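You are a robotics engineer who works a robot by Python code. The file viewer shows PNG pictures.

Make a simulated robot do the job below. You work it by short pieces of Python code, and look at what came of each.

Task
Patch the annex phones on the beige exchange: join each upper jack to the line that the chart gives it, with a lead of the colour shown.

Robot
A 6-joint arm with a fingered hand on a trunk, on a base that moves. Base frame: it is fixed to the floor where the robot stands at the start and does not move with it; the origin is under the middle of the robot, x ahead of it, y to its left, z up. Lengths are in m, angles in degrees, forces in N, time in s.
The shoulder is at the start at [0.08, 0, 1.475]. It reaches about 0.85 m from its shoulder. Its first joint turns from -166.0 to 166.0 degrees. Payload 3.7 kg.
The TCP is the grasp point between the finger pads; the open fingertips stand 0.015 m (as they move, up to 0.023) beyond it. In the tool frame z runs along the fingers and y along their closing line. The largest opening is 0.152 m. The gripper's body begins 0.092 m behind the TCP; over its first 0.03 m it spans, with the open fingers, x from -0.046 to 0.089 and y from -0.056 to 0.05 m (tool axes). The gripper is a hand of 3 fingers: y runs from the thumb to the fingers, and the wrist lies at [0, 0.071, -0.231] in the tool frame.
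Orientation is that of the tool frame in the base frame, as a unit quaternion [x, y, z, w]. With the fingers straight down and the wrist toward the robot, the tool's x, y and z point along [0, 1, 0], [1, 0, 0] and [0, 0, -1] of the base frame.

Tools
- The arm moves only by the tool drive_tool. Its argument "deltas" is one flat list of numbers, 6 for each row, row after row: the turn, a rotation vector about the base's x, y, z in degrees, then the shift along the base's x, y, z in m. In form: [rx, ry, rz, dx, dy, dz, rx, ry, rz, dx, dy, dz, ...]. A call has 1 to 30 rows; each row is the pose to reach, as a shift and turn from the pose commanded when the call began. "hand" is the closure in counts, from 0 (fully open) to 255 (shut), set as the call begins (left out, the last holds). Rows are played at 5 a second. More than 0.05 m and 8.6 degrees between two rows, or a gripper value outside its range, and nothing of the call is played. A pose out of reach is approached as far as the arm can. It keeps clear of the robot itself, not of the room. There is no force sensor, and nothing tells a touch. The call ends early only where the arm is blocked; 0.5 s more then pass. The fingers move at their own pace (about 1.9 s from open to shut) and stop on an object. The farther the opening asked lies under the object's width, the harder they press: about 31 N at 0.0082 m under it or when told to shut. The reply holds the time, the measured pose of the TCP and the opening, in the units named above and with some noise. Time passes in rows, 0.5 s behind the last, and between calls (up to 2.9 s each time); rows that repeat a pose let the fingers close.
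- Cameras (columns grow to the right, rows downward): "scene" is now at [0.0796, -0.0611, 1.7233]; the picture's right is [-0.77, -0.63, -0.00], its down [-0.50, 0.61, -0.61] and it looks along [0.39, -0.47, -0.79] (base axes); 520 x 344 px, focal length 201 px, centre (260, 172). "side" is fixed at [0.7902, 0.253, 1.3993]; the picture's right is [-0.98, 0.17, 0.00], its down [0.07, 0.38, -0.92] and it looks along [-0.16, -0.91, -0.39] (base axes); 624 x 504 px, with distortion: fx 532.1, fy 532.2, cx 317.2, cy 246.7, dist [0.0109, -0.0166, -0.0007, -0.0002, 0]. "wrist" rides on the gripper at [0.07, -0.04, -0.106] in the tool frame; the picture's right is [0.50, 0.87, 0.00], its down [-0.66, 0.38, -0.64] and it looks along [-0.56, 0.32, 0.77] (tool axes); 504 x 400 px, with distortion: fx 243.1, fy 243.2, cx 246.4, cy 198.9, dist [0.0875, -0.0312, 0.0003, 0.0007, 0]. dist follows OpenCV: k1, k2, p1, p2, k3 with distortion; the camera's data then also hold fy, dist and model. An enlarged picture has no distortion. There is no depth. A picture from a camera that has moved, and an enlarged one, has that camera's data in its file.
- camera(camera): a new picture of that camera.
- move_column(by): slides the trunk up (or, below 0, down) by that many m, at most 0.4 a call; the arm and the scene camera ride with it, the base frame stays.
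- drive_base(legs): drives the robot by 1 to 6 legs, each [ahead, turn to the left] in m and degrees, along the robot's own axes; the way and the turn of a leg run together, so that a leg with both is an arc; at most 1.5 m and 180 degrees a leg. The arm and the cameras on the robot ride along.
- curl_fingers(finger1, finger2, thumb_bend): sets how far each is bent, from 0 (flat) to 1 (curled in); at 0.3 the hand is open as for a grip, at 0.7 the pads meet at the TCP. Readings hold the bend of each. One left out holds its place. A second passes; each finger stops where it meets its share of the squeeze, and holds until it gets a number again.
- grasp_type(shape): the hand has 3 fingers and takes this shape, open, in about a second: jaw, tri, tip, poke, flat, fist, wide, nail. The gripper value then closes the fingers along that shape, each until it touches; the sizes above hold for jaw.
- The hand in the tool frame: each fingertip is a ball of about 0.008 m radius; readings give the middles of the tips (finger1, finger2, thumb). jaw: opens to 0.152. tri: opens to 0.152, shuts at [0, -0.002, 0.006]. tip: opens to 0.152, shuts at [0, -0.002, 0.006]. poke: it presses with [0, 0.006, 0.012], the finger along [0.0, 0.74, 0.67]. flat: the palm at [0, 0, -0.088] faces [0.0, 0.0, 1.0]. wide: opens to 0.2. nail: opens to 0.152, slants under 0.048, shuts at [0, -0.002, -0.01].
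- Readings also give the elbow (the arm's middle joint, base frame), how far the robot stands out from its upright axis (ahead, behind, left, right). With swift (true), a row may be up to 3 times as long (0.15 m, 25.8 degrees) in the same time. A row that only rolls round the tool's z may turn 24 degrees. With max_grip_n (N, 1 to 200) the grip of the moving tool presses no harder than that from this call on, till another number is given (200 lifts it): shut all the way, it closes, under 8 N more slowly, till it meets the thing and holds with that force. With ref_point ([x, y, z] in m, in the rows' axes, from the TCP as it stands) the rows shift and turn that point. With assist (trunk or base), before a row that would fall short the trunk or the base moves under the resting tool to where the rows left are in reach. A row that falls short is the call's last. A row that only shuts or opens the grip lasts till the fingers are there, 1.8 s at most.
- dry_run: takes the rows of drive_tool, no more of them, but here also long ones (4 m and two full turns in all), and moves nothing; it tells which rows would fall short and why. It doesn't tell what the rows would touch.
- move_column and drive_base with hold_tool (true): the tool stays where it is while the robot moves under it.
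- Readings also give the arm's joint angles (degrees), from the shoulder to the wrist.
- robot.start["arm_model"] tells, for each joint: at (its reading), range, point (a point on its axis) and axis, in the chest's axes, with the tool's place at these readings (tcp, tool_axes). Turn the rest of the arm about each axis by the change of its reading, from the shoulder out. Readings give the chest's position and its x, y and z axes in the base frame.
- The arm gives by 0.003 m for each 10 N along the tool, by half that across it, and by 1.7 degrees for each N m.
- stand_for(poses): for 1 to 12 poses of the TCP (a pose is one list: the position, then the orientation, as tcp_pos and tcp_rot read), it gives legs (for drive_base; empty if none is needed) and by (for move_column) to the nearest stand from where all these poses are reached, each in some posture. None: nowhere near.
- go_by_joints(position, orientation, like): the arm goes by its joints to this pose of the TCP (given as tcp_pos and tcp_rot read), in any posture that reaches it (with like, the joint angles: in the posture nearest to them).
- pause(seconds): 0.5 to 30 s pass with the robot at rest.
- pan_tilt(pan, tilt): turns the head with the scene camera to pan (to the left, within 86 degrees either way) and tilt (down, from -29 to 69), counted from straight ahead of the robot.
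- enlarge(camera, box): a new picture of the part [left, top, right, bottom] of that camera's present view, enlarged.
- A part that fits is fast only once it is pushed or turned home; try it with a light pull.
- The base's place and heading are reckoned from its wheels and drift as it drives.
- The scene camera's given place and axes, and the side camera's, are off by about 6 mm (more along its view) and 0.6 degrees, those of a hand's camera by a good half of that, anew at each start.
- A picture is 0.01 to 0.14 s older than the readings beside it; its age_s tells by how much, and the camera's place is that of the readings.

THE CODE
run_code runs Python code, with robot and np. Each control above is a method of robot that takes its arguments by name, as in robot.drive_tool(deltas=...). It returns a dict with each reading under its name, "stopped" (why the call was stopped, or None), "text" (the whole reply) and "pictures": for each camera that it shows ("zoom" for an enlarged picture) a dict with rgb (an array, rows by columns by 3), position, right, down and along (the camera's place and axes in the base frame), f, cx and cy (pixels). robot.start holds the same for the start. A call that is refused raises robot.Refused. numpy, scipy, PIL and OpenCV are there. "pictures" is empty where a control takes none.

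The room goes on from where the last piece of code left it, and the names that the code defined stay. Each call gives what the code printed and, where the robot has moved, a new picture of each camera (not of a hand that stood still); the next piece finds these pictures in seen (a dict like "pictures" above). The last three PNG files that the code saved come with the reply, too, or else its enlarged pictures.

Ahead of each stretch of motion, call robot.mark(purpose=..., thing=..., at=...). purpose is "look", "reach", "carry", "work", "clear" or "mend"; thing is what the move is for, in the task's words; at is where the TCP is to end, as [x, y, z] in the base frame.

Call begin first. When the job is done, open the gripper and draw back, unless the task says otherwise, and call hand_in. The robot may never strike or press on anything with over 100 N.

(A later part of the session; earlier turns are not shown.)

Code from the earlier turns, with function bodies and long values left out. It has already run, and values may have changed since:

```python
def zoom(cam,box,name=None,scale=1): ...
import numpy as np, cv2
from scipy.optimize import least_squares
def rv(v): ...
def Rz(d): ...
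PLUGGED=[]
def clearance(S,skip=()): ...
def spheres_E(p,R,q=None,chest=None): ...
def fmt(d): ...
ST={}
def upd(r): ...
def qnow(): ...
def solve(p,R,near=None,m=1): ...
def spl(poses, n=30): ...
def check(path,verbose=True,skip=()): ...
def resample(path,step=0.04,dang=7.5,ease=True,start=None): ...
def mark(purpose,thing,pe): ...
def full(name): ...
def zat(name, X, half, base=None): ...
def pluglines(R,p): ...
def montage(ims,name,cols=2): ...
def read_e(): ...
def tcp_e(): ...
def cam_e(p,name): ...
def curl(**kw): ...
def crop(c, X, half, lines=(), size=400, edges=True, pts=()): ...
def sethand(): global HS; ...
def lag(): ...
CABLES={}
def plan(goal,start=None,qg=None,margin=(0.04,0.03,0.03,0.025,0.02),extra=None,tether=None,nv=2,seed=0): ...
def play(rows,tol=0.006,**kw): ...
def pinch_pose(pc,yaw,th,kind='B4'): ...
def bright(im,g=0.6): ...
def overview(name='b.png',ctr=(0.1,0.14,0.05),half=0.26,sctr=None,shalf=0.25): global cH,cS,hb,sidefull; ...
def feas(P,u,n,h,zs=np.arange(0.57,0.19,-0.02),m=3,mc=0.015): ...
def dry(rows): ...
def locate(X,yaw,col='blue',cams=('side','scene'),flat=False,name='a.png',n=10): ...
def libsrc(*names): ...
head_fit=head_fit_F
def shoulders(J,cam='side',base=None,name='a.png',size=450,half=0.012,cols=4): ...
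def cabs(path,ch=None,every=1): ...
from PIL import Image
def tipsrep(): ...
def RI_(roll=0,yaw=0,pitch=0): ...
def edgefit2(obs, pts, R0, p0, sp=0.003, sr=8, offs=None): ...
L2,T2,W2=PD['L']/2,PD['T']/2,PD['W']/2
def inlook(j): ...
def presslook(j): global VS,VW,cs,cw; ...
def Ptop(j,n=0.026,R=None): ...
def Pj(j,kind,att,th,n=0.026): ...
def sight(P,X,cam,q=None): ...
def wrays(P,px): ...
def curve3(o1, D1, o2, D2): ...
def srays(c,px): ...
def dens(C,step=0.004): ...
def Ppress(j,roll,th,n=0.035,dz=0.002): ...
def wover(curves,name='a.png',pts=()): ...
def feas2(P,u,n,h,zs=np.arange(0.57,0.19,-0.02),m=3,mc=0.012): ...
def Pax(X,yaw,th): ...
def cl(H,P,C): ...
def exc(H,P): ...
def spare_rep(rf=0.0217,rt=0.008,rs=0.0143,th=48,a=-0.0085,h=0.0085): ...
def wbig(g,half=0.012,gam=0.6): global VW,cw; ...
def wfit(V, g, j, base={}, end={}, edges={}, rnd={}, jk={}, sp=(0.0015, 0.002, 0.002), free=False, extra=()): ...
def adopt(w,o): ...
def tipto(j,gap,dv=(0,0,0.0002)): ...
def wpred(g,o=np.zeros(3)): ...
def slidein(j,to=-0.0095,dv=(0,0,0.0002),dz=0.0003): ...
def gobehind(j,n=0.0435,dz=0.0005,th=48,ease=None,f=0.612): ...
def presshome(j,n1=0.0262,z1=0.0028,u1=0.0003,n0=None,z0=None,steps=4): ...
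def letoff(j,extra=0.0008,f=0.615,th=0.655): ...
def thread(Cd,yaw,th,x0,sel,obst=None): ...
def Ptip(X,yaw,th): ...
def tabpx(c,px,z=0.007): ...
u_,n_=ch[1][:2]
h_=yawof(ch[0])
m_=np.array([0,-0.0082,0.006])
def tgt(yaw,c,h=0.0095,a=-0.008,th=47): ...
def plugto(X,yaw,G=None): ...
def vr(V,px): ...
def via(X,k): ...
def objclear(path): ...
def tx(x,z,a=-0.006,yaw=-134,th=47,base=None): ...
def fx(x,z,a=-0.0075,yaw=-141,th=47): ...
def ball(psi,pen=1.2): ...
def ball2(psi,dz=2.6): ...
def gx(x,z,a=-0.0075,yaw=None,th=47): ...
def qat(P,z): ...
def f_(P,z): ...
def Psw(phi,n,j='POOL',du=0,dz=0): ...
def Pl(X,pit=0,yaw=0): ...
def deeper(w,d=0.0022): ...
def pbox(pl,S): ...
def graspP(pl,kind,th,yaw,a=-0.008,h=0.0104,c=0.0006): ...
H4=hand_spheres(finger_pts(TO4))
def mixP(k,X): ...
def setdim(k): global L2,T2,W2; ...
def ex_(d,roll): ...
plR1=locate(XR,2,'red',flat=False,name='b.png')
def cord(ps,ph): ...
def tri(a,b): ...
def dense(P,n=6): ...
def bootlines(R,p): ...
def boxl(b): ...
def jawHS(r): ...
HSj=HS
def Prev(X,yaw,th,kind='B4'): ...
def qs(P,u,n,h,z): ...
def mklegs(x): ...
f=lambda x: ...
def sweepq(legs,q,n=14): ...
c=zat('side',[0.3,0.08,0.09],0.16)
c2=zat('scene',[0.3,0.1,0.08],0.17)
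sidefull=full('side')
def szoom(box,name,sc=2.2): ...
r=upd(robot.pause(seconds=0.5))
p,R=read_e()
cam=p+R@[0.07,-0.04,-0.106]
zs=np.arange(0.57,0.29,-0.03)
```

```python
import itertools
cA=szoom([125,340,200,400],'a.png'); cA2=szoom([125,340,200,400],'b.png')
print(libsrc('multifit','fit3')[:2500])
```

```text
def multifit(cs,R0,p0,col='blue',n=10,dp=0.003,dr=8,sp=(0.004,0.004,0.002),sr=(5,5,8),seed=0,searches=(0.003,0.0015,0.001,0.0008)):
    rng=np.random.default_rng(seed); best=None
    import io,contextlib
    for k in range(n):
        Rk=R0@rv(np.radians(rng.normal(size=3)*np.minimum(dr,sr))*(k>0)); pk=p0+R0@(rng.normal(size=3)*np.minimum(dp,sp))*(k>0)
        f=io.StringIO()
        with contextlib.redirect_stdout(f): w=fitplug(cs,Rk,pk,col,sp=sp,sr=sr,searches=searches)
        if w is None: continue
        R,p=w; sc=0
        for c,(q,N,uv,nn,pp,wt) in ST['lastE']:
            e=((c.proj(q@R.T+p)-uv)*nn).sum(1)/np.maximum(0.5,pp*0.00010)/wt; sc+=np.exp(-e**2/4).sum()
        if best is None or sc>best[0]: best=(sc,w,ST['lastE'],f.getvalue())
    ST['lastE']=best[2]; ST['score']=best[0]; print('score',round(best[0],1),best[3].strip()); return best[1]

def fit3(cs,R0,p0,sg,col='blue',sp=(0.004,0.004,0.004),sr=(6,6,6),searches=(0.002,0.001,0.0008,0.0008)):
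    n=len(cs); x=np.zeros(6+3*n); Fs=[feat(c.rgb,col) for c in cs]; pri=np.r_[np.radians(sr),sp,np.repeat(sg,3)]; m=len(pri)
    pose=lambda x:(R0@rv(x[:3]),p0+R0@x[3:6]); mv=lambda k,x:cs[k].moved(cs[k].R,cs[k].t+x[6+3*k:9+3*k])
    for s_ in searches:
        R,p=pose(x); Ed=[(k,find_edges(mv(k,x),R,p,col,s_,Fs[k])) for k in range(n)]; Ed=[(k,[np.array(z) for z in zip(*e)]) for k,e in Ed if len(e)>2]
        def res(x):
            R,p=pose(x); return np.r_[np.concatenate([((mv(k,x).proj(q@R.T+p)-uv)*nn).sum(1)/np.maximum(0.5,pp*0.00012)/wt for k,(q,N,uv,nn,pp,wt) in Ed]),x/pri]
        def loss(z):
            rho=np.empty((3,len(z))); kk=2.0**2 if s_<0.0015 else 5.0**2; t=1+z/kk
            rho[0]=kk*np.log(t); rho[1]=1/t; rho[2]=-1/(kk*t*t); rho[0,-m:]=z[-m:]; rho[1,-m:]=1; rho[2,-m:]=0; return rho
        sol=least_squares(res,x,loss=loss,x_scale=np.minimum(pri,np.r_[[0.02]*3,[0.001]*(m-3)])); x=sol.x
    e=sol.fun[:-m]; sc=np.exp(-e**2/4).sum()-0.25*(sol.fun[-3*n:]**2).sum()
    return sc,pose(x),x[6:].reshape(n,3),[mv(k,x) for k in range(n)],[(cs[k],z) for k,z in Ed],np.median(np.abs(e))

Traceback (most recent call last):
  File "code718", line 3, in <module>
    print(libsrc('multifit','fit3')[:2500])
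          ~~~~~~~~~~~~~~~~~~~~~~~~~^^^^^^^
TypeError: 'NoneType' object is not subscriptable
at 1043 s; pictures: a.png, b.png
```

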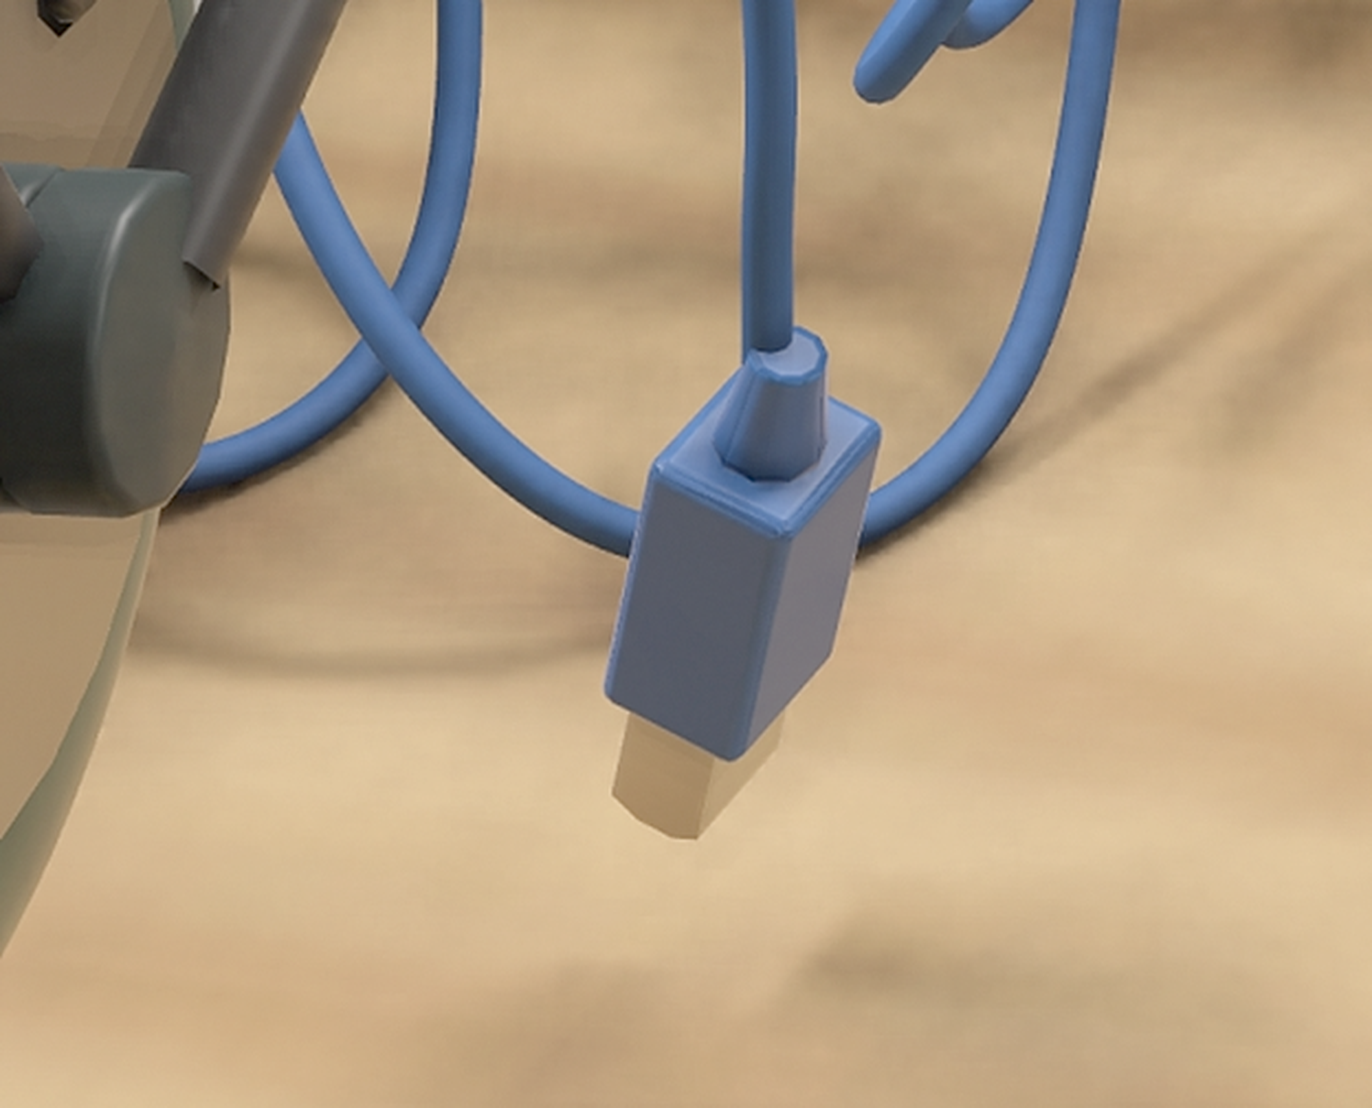

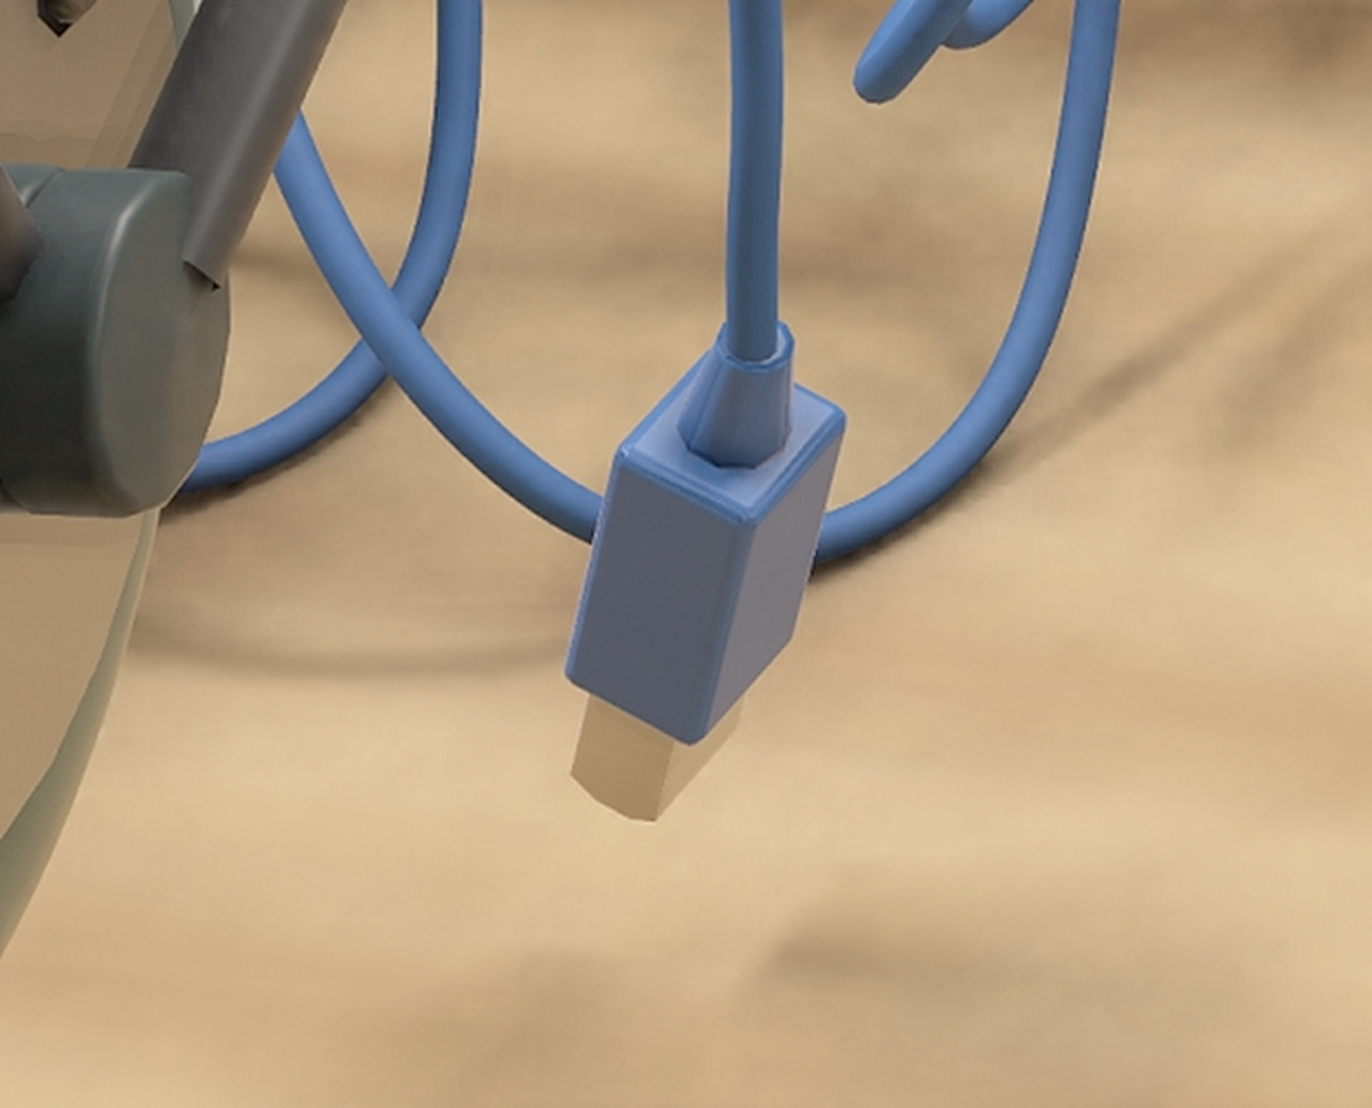

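```python
px=np.array([(615,450),(750,522),(849,411),(563,682),(695,750),(797,636)])/2.2
best=None
for sw in(1,-1):
    # left face = +w face (narrow), right face = t face
    Q=np.array([(-L2,-T2*sw,W2),(-L2,T2*sw,W2),(-L2,T2*sw,-W2),(L2,-T2*sw,W2),(L2,T2*sw,W2),(L2,T2*sw,-W2)])
    for az in range(0,360,45):
        R0=Rz(az)@rv([0,np.pi/2,0])
        s=least_squares(lambda x:(cA2.proj(Q@(R0@rv(x[:3])).T+x[3:])-px).ravel(),np.r_[0,0,0,0.275,0.245,0.05],x_scale=[1,1,1,.01,.01,.01])
        if best is None or s.cost<best[0]: best=(s.cost,R0@rv(s.x[:3]),s.x[3:],sw)
print(best[0],best[2]); print('axis',best[1][:,0],'t',best[1][:,1],'w',best[1][:,2])
print('t azimuth',np.degrees(np.arctan2(best[1][1,1],best[1][0,1])))
```

```text
1.5746158855788905 [0.3079 0.2132 0.032 ]
axis [ 0.3457 -0.0965 -0.9334] t [-0.936   0.0347 -0.3502] w [ 0.0662  0.9947 -0.0784]
t azimuth 177.8799226932783
at 1043 s; pictures: none, as the robot has not moved
```

```python
CAMT=np.array([0.07,-0.04,-0.106])
def Pcam(X,R): return (np.array(X,float)-R@CAMT,R)
p,R=tcp_e(); zt=R[:,2]; ax=np.cross(zt,[0,0,1.]); ax/=np.linalg.norm(ax)
Rup=lambda a:rv(ax*np.radians(a))@R
CABLES['F']=dense([(0.225,0.04,0.152),(0.24,0.07,0.135),(0.27,0.10,0.105),(0.30,0.13,0.07),(0.32,0.16,0.04)])
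CABLES['E']=dense([(0.133,0.04,0.152),(0.137,0.07,0.135),(0.145,0.11,0.095),(0.15,0.15,0.05),(0.16,0.19,0.025),(0.145,0.17,0.035),(0.19,0.13,0.035),(0.24,0.10,0.045),(0.27,0.04,0.0625)])
for k in('C','F2','D','B'): CABLES.pop(k,None)
CABLES['B']=dense([(0.317,0.04,0.152),(0.32,0.07,0.135),(0.315,0.10,0.10),(0.315,0.14,0.04),(0.33,0.175,0.004)])
keys=[Pcam((0.274,0.228,0.215),Rup(2)),Pcam((0.275,0.252,0.185),Rup(5)),Pcam((0.245,0.255,0.15),Rup(9)),Pcam((0.21,0.245,0.125),Rup(12))]
path=spl(keys,n=6); check(path); print(cabs(path)); print([k[0].round(3) for k in keys]); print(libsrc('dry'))
```

```text
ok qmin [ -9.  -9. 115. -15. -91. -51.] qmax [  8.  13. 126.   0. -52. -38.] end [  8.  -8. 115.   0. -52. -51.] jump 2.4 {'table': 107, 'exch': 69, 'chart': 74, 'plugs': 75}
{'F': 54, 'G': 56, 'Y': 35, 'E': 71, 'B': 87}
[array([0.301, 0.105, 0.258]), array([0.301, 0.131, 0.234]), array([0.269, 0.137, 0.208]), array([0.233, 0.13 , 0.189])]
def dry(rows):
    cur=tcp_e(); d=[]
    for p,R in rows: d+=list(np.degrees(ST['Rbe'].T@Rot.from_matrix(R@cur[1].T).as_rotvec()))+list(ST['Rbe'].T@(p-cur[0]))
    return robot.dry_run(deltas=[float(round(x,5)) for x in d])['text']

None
at 1043 s; pictures: none, as the robot has not moved
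```

```python
print(dry(keys))
mark('mend','blue lead 403-L6: lay the loose plug on the table',keys[-1][0])
rows=resample(spl(keys[:2],n=6),0.012,3); play(rows); lag()
cC=szoom([40,200,320,426],'c.png')
```

```text
every row is in reach
fingertips at the last pose, as now bent (base frame): [[0.791, -0.419, 1.087], [0.752, -0.421, 1.118], [0.744, -0.415, 1.07]]
lag mm [1.8 0.8 0.3] rot [-0.   0.2 -0. ] tips [[0.0251, 0.014, 0.0054], [-0.0252, 0.0138, 0.0057], [0.0, -0.0283, 0.0065]]
at 1045 s; pictures: scene, wrist, side, c.png
```

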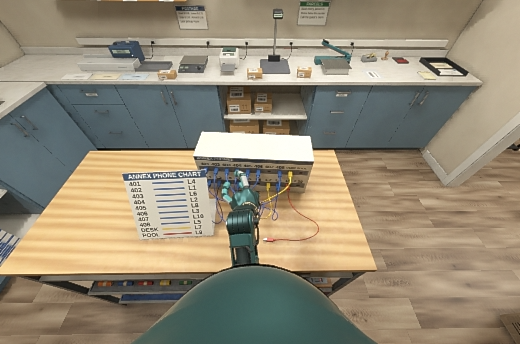

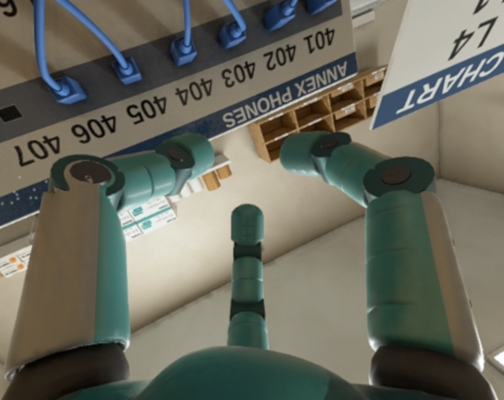

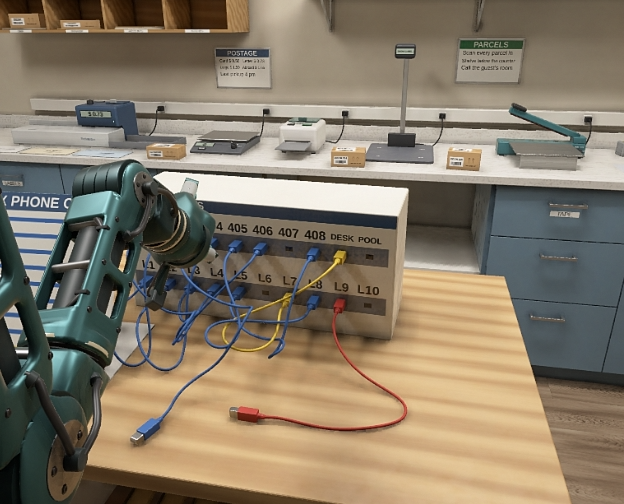

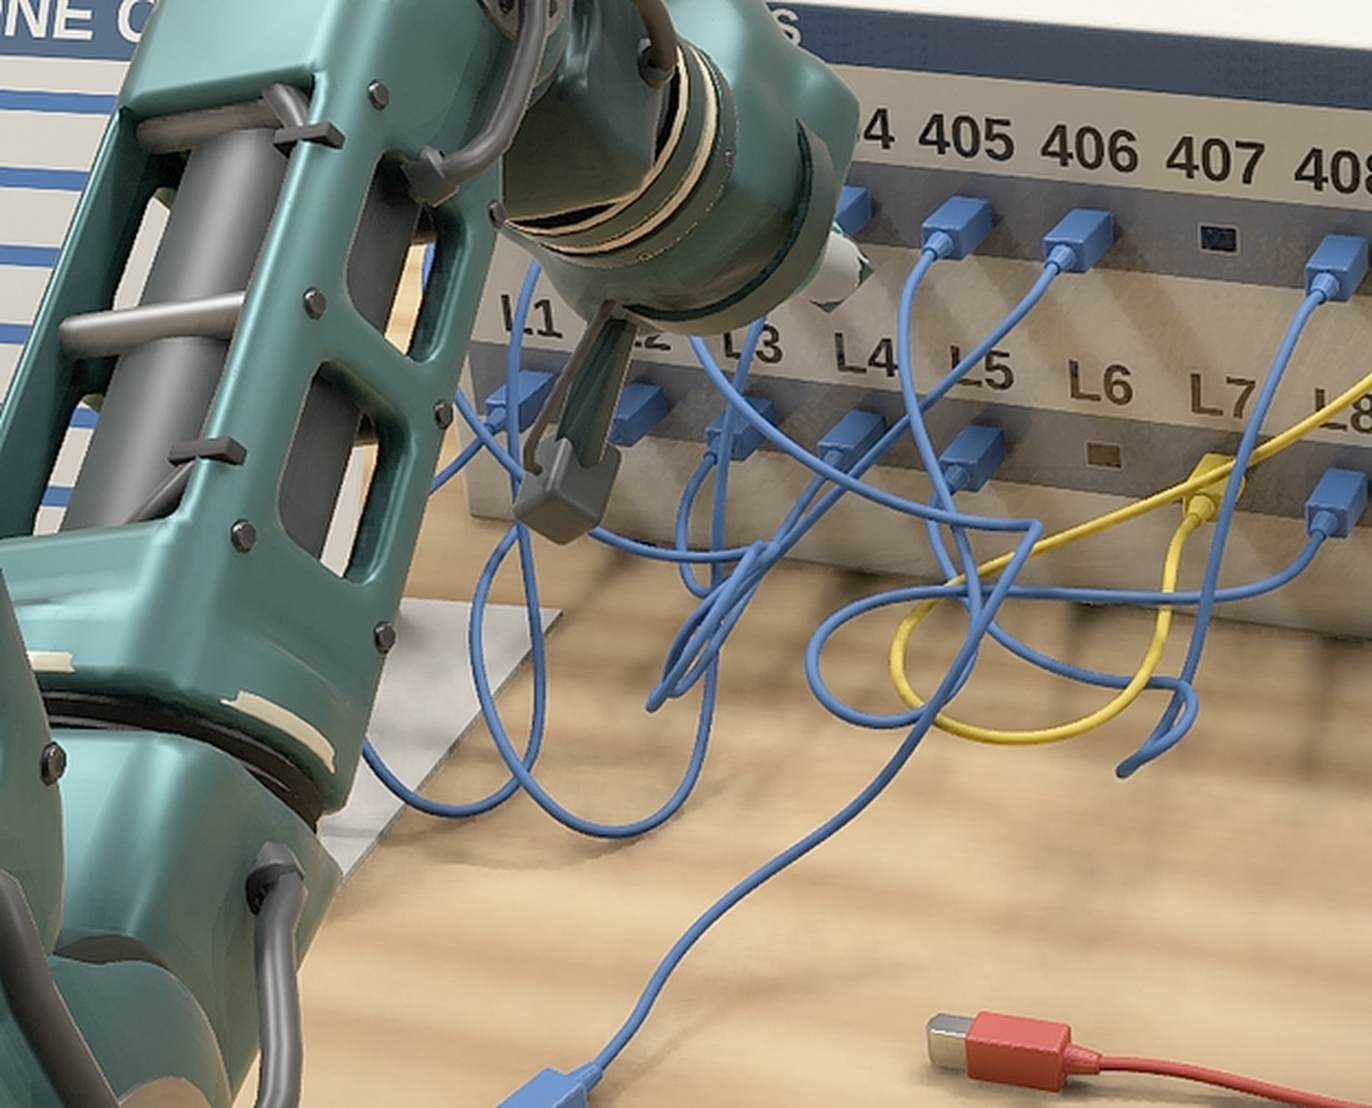

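```python
overview(name='b.png',ctr=(0.24,0.2,0.04),half=0.19,shalf=0.2)
XC=tabpx(sidefull,(148,429),0.00625); print(XC)
plC=locate(XC,65,'blue',cams=('side',),flat=True,name='a.png')
cC=szoom([100,280,320,458],'c.png')
```

```text
face: n 62 inl 62 med 0.19 rot [-0.08 -0.1   0.15] shift mm [-0.75  5.59  2.47]
[0.2812 0.3055 0.0063]
score 72.8 med 0.34 [0.2805 0.3054 0.0064] yaw 74.6 tilt [91.5  0.7 -0.7] off [[-0.0, 0.0, -0.0]]
at 1045 s; pictures: b.png, a.png, c.png
```

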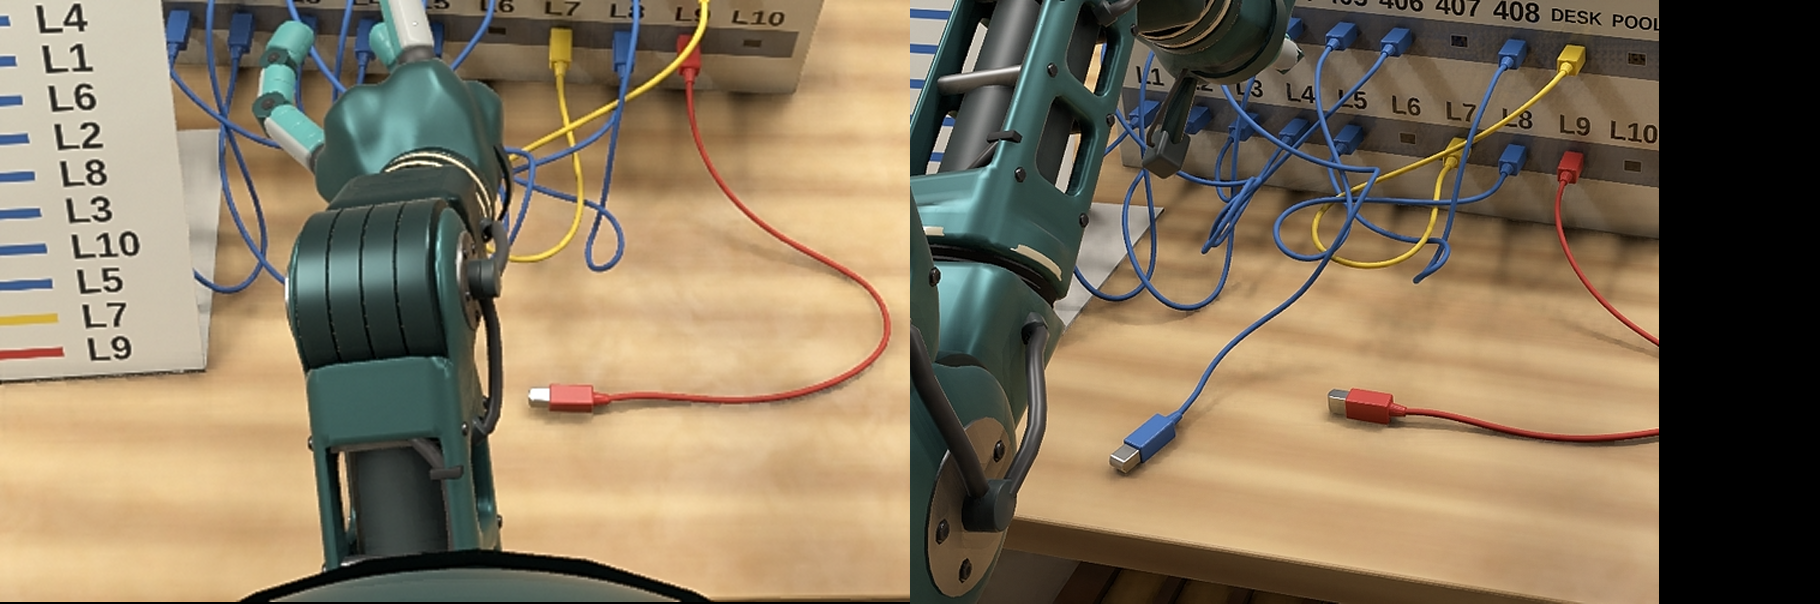

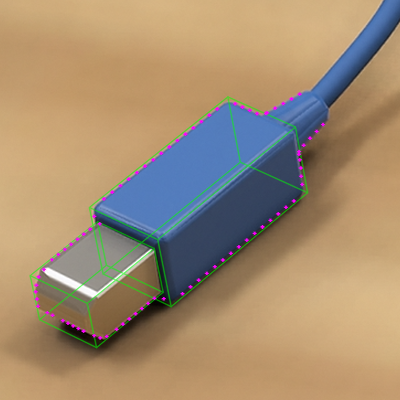

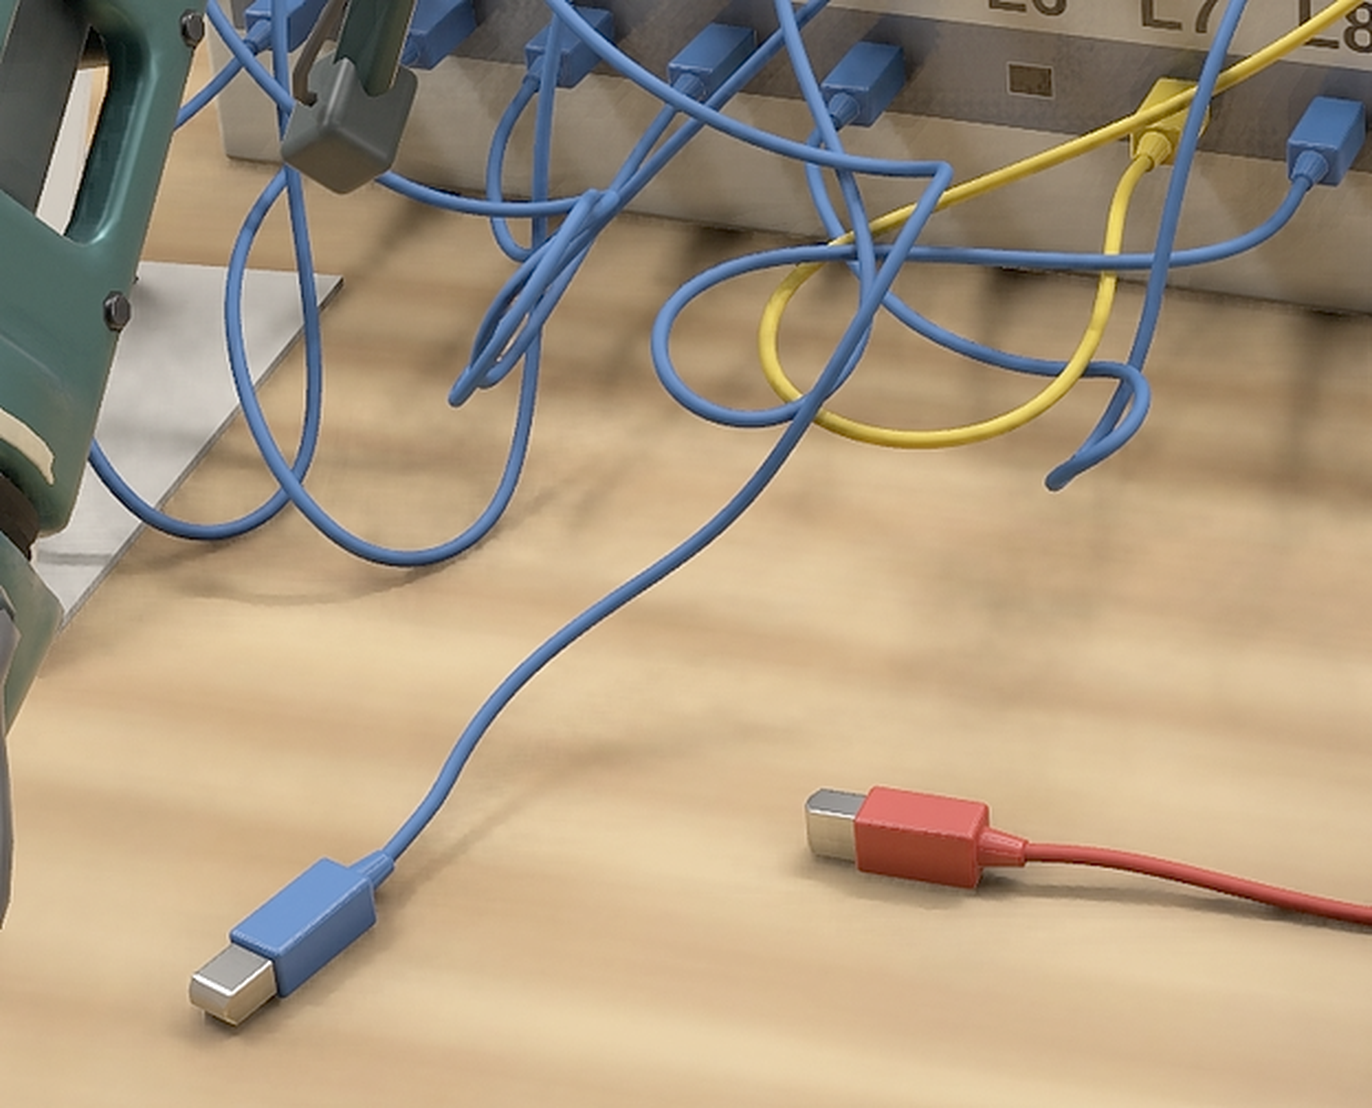

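```python
HS=H4
CABLES['C']=dense([(0.362,0.04,0.152),(0.35,0.07,0.145),(0.30,0.11,0.12),(0.25,0.135,0.11),(0.21,0.15,0.105),(0.215,0.19,0.07),(0.24,0.225,0.04),(0.262,0.26,0.02),(0.274,0.2825,0.007)])
def Pth(X,yaw,th=44):
    Rt=pinch_pose([0,0,0],yaw,th)[1]; return (np.array(X,float)-Rt@m_,Rt)
a_=plC[0][:,0]*[1,1,0]; l_=np.array([-a_[1],a_[0],0]); X0=plC[1]+a_*0.019+l_*0.021; X0[2]=0.0092; print(X0)
sw=[Pth(X0+[-0.002,0,0.03],8),Pth(X0,8),Pth([0.285,0.328,0.0092],8),Pth([0.305,0.321,0.0092],8),Pth([0.322,0.308,0.0092],8)]
for P in sw: print(solve(*P,m=-3),pbox(plR1,spheres_E(*P)),fmt(clearance(spheres_E(*P))),(P[0]+P[1]@CAMT).round(3))
pp=plan(sw[0],margin=(0.04,0.04,0.045,0.03,0.04)); check(pp+sw); print(cabs(pp,every=3))
print(np.array([np.r_[x[0],x[0]+x[1]@CAMT] for x in pp[::7]]).round(3))
print(dry(pp[6::7]+sw))
```

```text
[0.2653 0.3293 0.0092]
[  18.2745   -8.4196  111.4444   22.1326  -84.681  -148.5436] (np.float64(54.3), 32) {'table': 30, 'exch': 276, 'chart': 154, 'plugs': 242} [0.131 0.331 0.07 ]
[  17.8277   -8.6928  105.183    22.3633  -78.4653 -150.631 ] (np.float64(40.9), 31) {'table': 0, 'exch': 276, 'chart': 145, 'plugs': 241} [0.133 0.331 0.04 ]
[  13.2653   -9.183   105.6385   20.9252  -76.7606 -146.3301] (np.float64(50.7), 30) {'table': 0, 'exch': 275, 'chart': 130, 'plugs': 240} [0.153 0.329 0.04 ]
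[   8.4338   -8.4694  104.9722   19.2469  -75.1558 -141.6658] (np.float64(56.4), 45) {'table': 0, 'exch': 268, 'chart': 111, 'plugs': 234} [0.173 0.322 0.04 ]
[   4.4432   -6.4623  103.0373   17.7468  -73.9663 -137.7415] (np.float64(45.4), 45) {'table': 0, 'exch': 255, 'chart': 91, 'plugs': 221} [0.19  0.309 0.04 ]
plan len 0.28 clear(table,exch,chart,plugs,cables) [ 30. 114.  78. 105.  44.] mid [ 61. 141.  87. 116.  47.] tcp lo [0.26 0.13 0.05] hi [0.3  0.33 0.23]
ok qmin [  -9.   -9.  103.  -14.  -85. -151.] qmax [ 18.  -3. 127.  22. -74. -40.] end [   4.   -6.  103.   18.  -74. -138.] jump 6.3 {'table': 0, 'exch': 116, 'chart': 78, 'plugs': 105}
{'F': 93, 'G': 71, 'Y': 85, 'E': 102, 'B': 96, 'C': 45}
[[0.301 0.133 0.231 0.272 0.254 0.183]
 [0.298 0.151 0.21  0.252 0.27  0.173]
 [0.295 0.17  0.19  0.232 0.284 0.164]
 [0.292 0.19  0.171 0.214 0.296 0.155]
 [0.288 0.21  0.152 0.196 0.306 0.146]
 [0.285 0.23  0.134 0.18  0.313 0.137]
 [0.28  0.252 0.115 0.166 0.318 0.126]
 [0.276 0.274 0.097 0.153 0.322 0.113]
 [0.271 0.296 0.079 0.143 0.326 0.099]
 [0.266 0.319 0.06  0.135 0.329 0.082]]
every row is in reach
fingertips at the last pose, as now bent (base frame): [[0.933, -0.264, 0.912], [0.947, -0.306, 0.936], [0.91, -0.308, 0.903]]
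at 1045 s; pictures: scene, wrist, side
```

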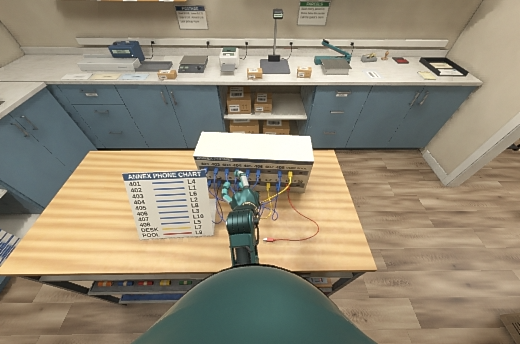

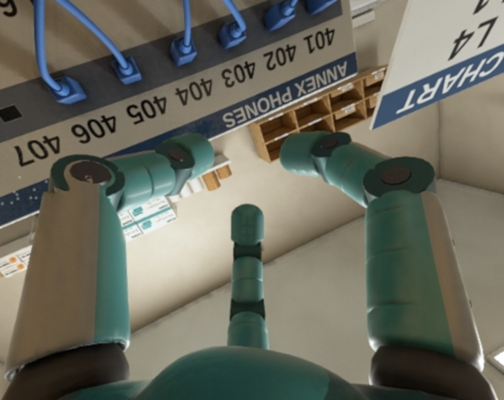

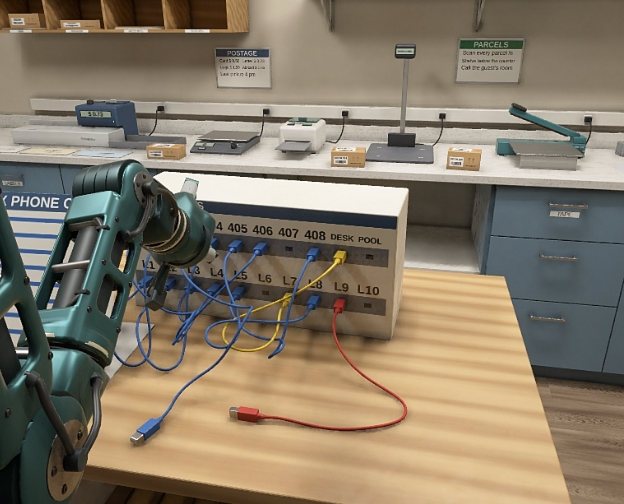

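```python
mark('mend','blue lead 403-L6: turn the loose plug for the pinch',sw[-1][0])
play(resample(pp,0.04,7.5)); lag()
curl(finger1=0.595,finger2=0.668,thumb_bend=0.70); sethand(); tipsrep()
cw=zat('wrist',plC[1],0.04); montage([bright(crop(cw,plC[1],0.035,pluglines(*plC),size=800,edges=False),0.7)],'a.png')
b,fh=head_fit(); hb=b.moved(*fh); sidefull=full('side')
X=np.array([0.24,0.11,0.09]); cS=zat('side',X,0.125); cH=zat('scene',X,0.115,hb).moved(*fh)
Image.fromarray(bright(cS.rgb,0.7)).resize((1248,1008),Image.LANCZOS).save('b.png'); Image.fromarray(bright(cH.rgb,0.8)).resize((1560,1032),Image.LANCZOS).save('c.png')
```

```text
lag mm [-0.7  1.4  0.1] rot [-0.2 -0.3  0.3] tips [[0.0251, 0.014, 0.0054], [-0.0252, 0.0138, 0.0057], [0.0, -0.0283, 0.0065]]
[0.59, 0.66, 0.7] [[25.1, 14.0, 5.4], [-14.1, 8.2, 6.9], [0.3, -8.1, 6.1]] apart 33.2
face: n 64 inl 64 med 0.21 rot [-0.08 -0.09  0.14] shift mm [-0.62  5.59  2.39]
at 1049 s; pictures: scene, wrist, side, a.png, b.png, c.png
```

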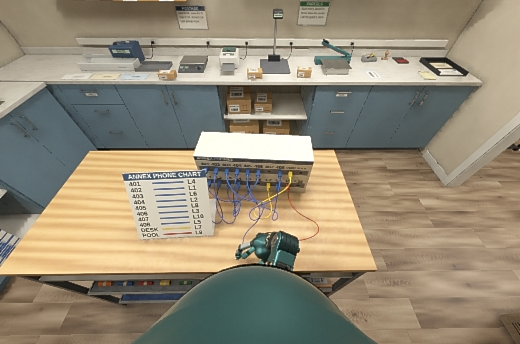

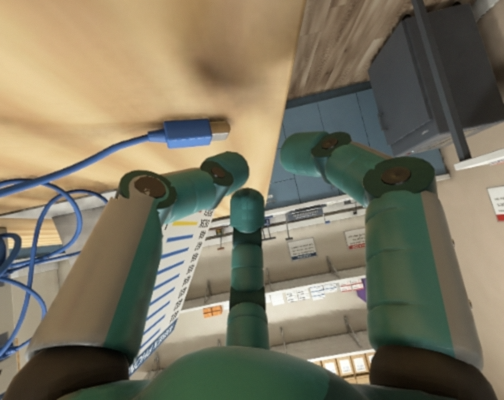

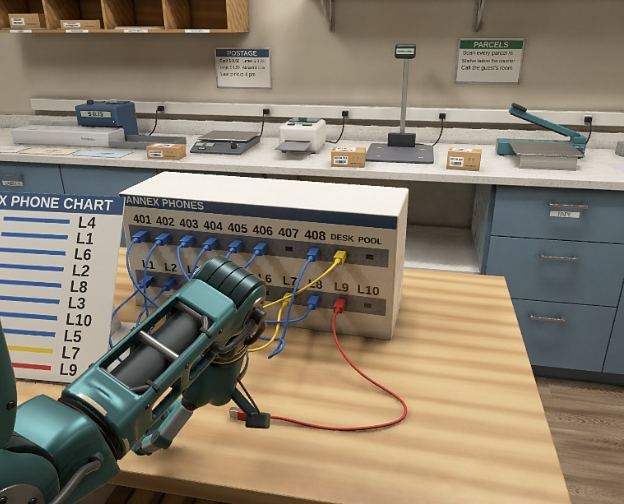

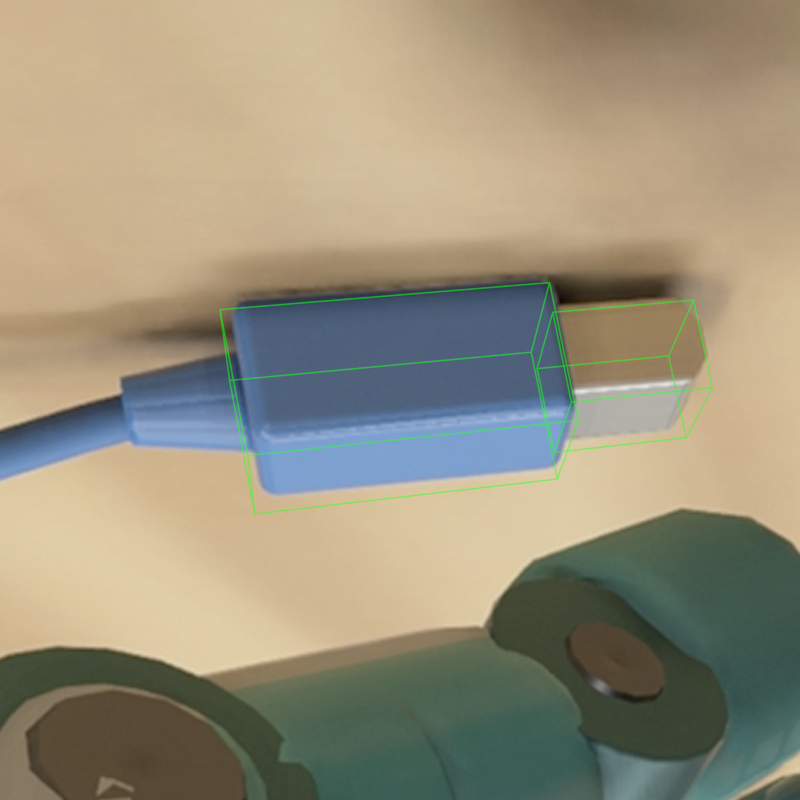

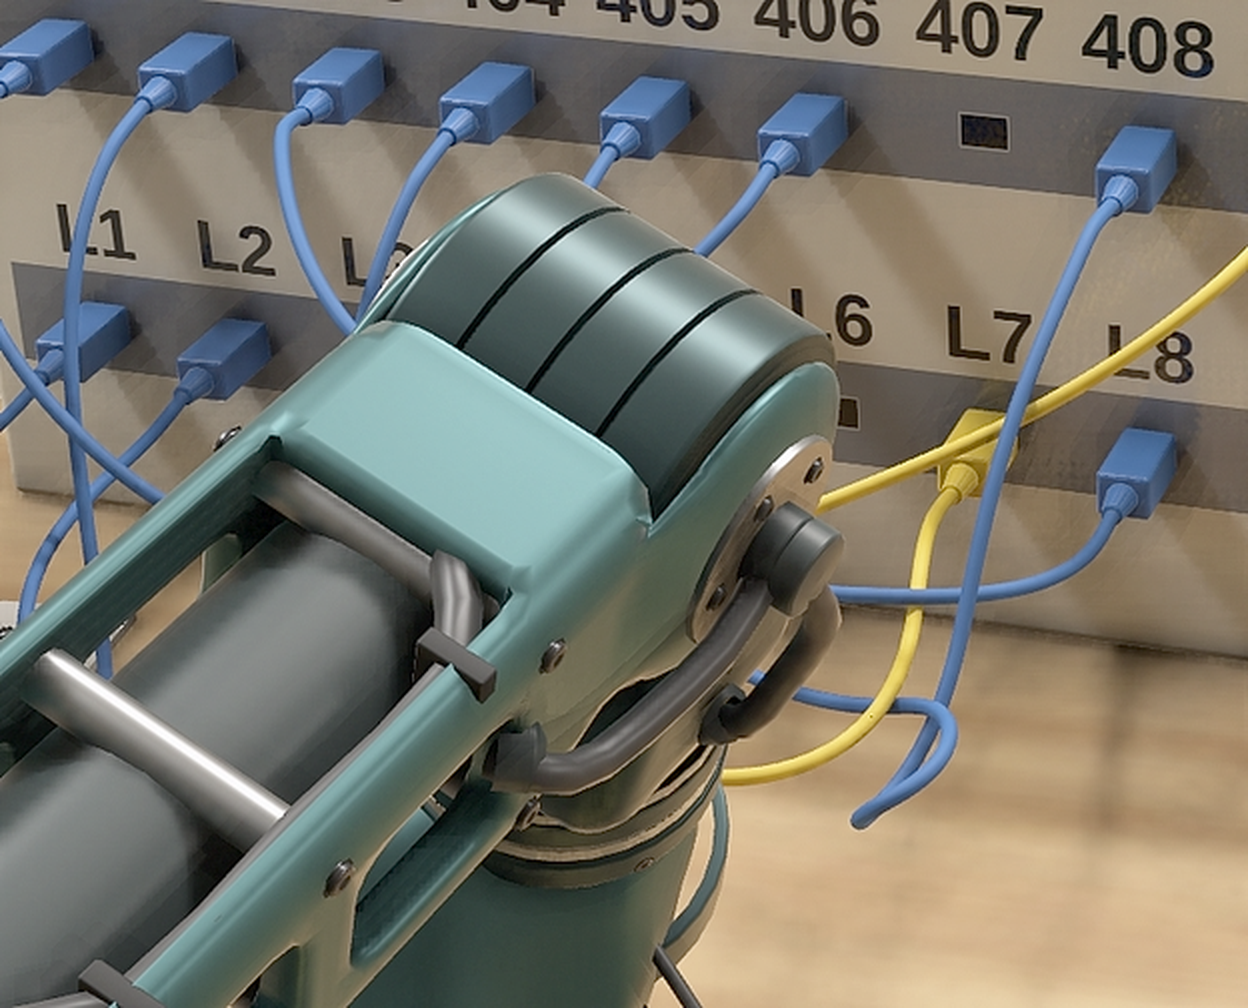

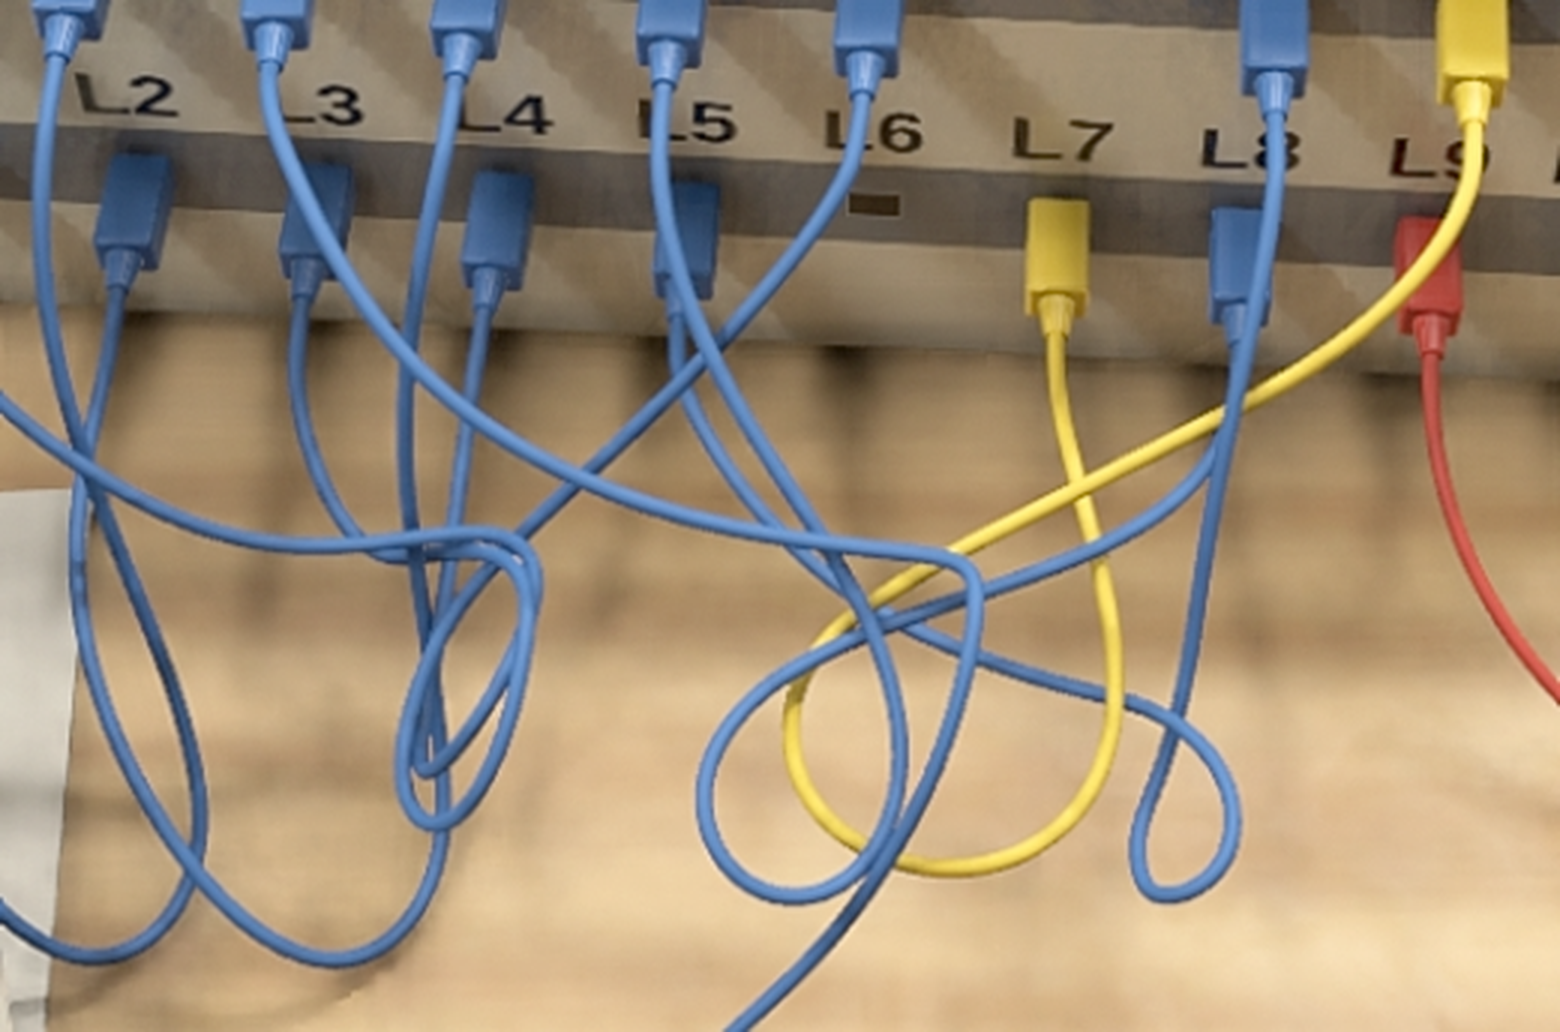

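```python
def cord2(cs,ss,ps,ch,sh,ph):
    o1,D1=zip(*[cs.ray(*(np.array(q,float)/ss)) for q in ps]); o2,D2=zip(*[ch.ray(*(np.array(q,float)/sh)) for q in ph])
    return curve3(np.ravel(o1[0]),np.array([np.ravel(d) for d in D1]),np.ravel(o2[0]),np.array([np.ravel(d) for d in D2]))
M={}
M['C']=cord2(cC,2.2,[(560,0),(640,80),(740,135),(850,165),(943,168),(905,245),(860,325),(810,415),(720,525)],cH,3,[(265,70),(290,180),(360,300),(470,415),(590,485),(760,535),(950,558),(975,620),(940,750),(890,850),(800,960),(740,1030)])
M['G4']=cord2(cC,2.2,[(790,10),(830,120),(858,210),(868,290),(835,385),(770,418)],cH,3,[(662,90),(668,220),(720,370),(820,540),(880,650),(900,770),(875,860),(800,897)])
M['G8']=cord2(cC,2.2,[(660,345),(700,285),(800,255),(950,257),(1150,262),(1260,232)],cH,3,[(703,790),(740,700),(850,638),(1000,587),(1150,522),(1215,450),(1235,350)])
M['Y']=cord2(cC,2.2,[(1350,10),(1200,90),(1050,155),(900,215),(800,275),(768,340)],cH,3,[(1470,130),(1420,270),(1250,395),(1080,485),(900,580),(815,650),(792,730)])
M['Y7']=cord2(cC,2.2,[(1125,190),(1105,300),(1060,395),(930,440)],cH,3,[(1056,340),(1085,500),(1113,680),(1080,810),(960,868)])
M['F']=cord2(cC,2.2,[(820,5),(720,100),(610,200)],cH,3,[(862,100),(830,200),(720,340),(590,470),(520,540)])
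M['E8']=cord2(cC,2.2,[(1228,5),(1185,130),(1160,260),(1135,380)],cH,3,[(1275,120),(1250,340),(1210,520),(1185,700),(1140,840)])
M['E5']=cord2(cC,2.2,[(812,170),(860,270),(950,340),(1090,370)],cH,3,[(675,320),(700,430),(800,555),(950,650),(1130,700),(1220,770)])
for k,v in M.items(): print(k,(v*1e3).round().astype(int).tolist())
rows=[Pth(X0+[-0.001,0,0.012],8),Pth(X0+[0,0,0.001],8),Pth([0.275,0.3295,0.0098],8),Pth([0.285,0.328,0.0098],8),Pth([0.296,0.325,0.0098],8),Pth([0.306,0.320,0.0098],8)]
assert check(rows)[0]
play(rows); lag()
cw=full('wrist'); c=zat('wrist',[0.31,0.30,0.006],0.06); Image.fromarray(bright(c.rgb,0.7)).resize((1008,800),Image.LANCZOS).save('a.png')
c=zat('scene',[0.29,0.29,0.006],0.08); Image.fromarray(bright(c.rgb,0.8)).resize((1040,688),Image.LANCZOS).save('b.png')
```

```text
C [[371, 2, 71, 0], [406, -105, -14, 0], [206, 221, 163, 0], [199, 183, 136, 0], [199, 128, 106, 2], [198, 157, 101, 0], [204, 172, 87, 0], [213, 183, 68, 0], [231, 197, 43, 0]]
G4 [[256, 89, 123, 0], [249, 83, 89, 0], [229, 113, 82, 0], [214, 144, 79, 0], [212, 171, 69, 0], [221, 187, 68, 0]]
G8 [[253, 177, 77, 0], [248, 165, 88, 0], [231, 145, 87, 0], [201, 123, 78, 0], [159, 93, 66, 0], [139, 61, 60, 0]]
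Y [[110, 76, 135, 0], [144, 95, 118, 0], [178, 110, 103, 0], [213, 125, 90, 0], [231, 145, 81, 0], [235, 157, 70, 0]]
Y7 [[175, 65, 69, 0], [167, 105, 61, 0], [166, 143, 56, 0], [187, 173, 59, 0]]
F [[252, 79, 120, 0], [275, 94, 97, 0], [300, 110, 73, 0]]
E8 [[138, 89, 139, 0], [143, 110, 115, 0], [145, 124, 86, 0], [148, 139, 61, 0]]
E5 [[247, 102, 85, 0], [242, 88, 48, 0], [207, 112, 47, 0], [161, 133, 58, 0]]
ok qmin [   8.   -9.  105.   19.  -81. -151.] qmax [  18.   -8.  108.   22.  -75. -141.] end [   8.   -8.  105.   19.  -75. -141.] jump 3.5 {'table': 2, 'exch': 267, 'chart': 109, 'plugs': 233}
lag mm [-1.   0.6  0.2] rot [-0.1  0.   0. ] tips [[0.0251, 0.014, 0.0054], [-0.0141, 0.0082, 0.0069], [0.0003, -0.0081, 0.0061]]
at 1051 s; pictures: scene, wrist, side, a.png, b.png
```

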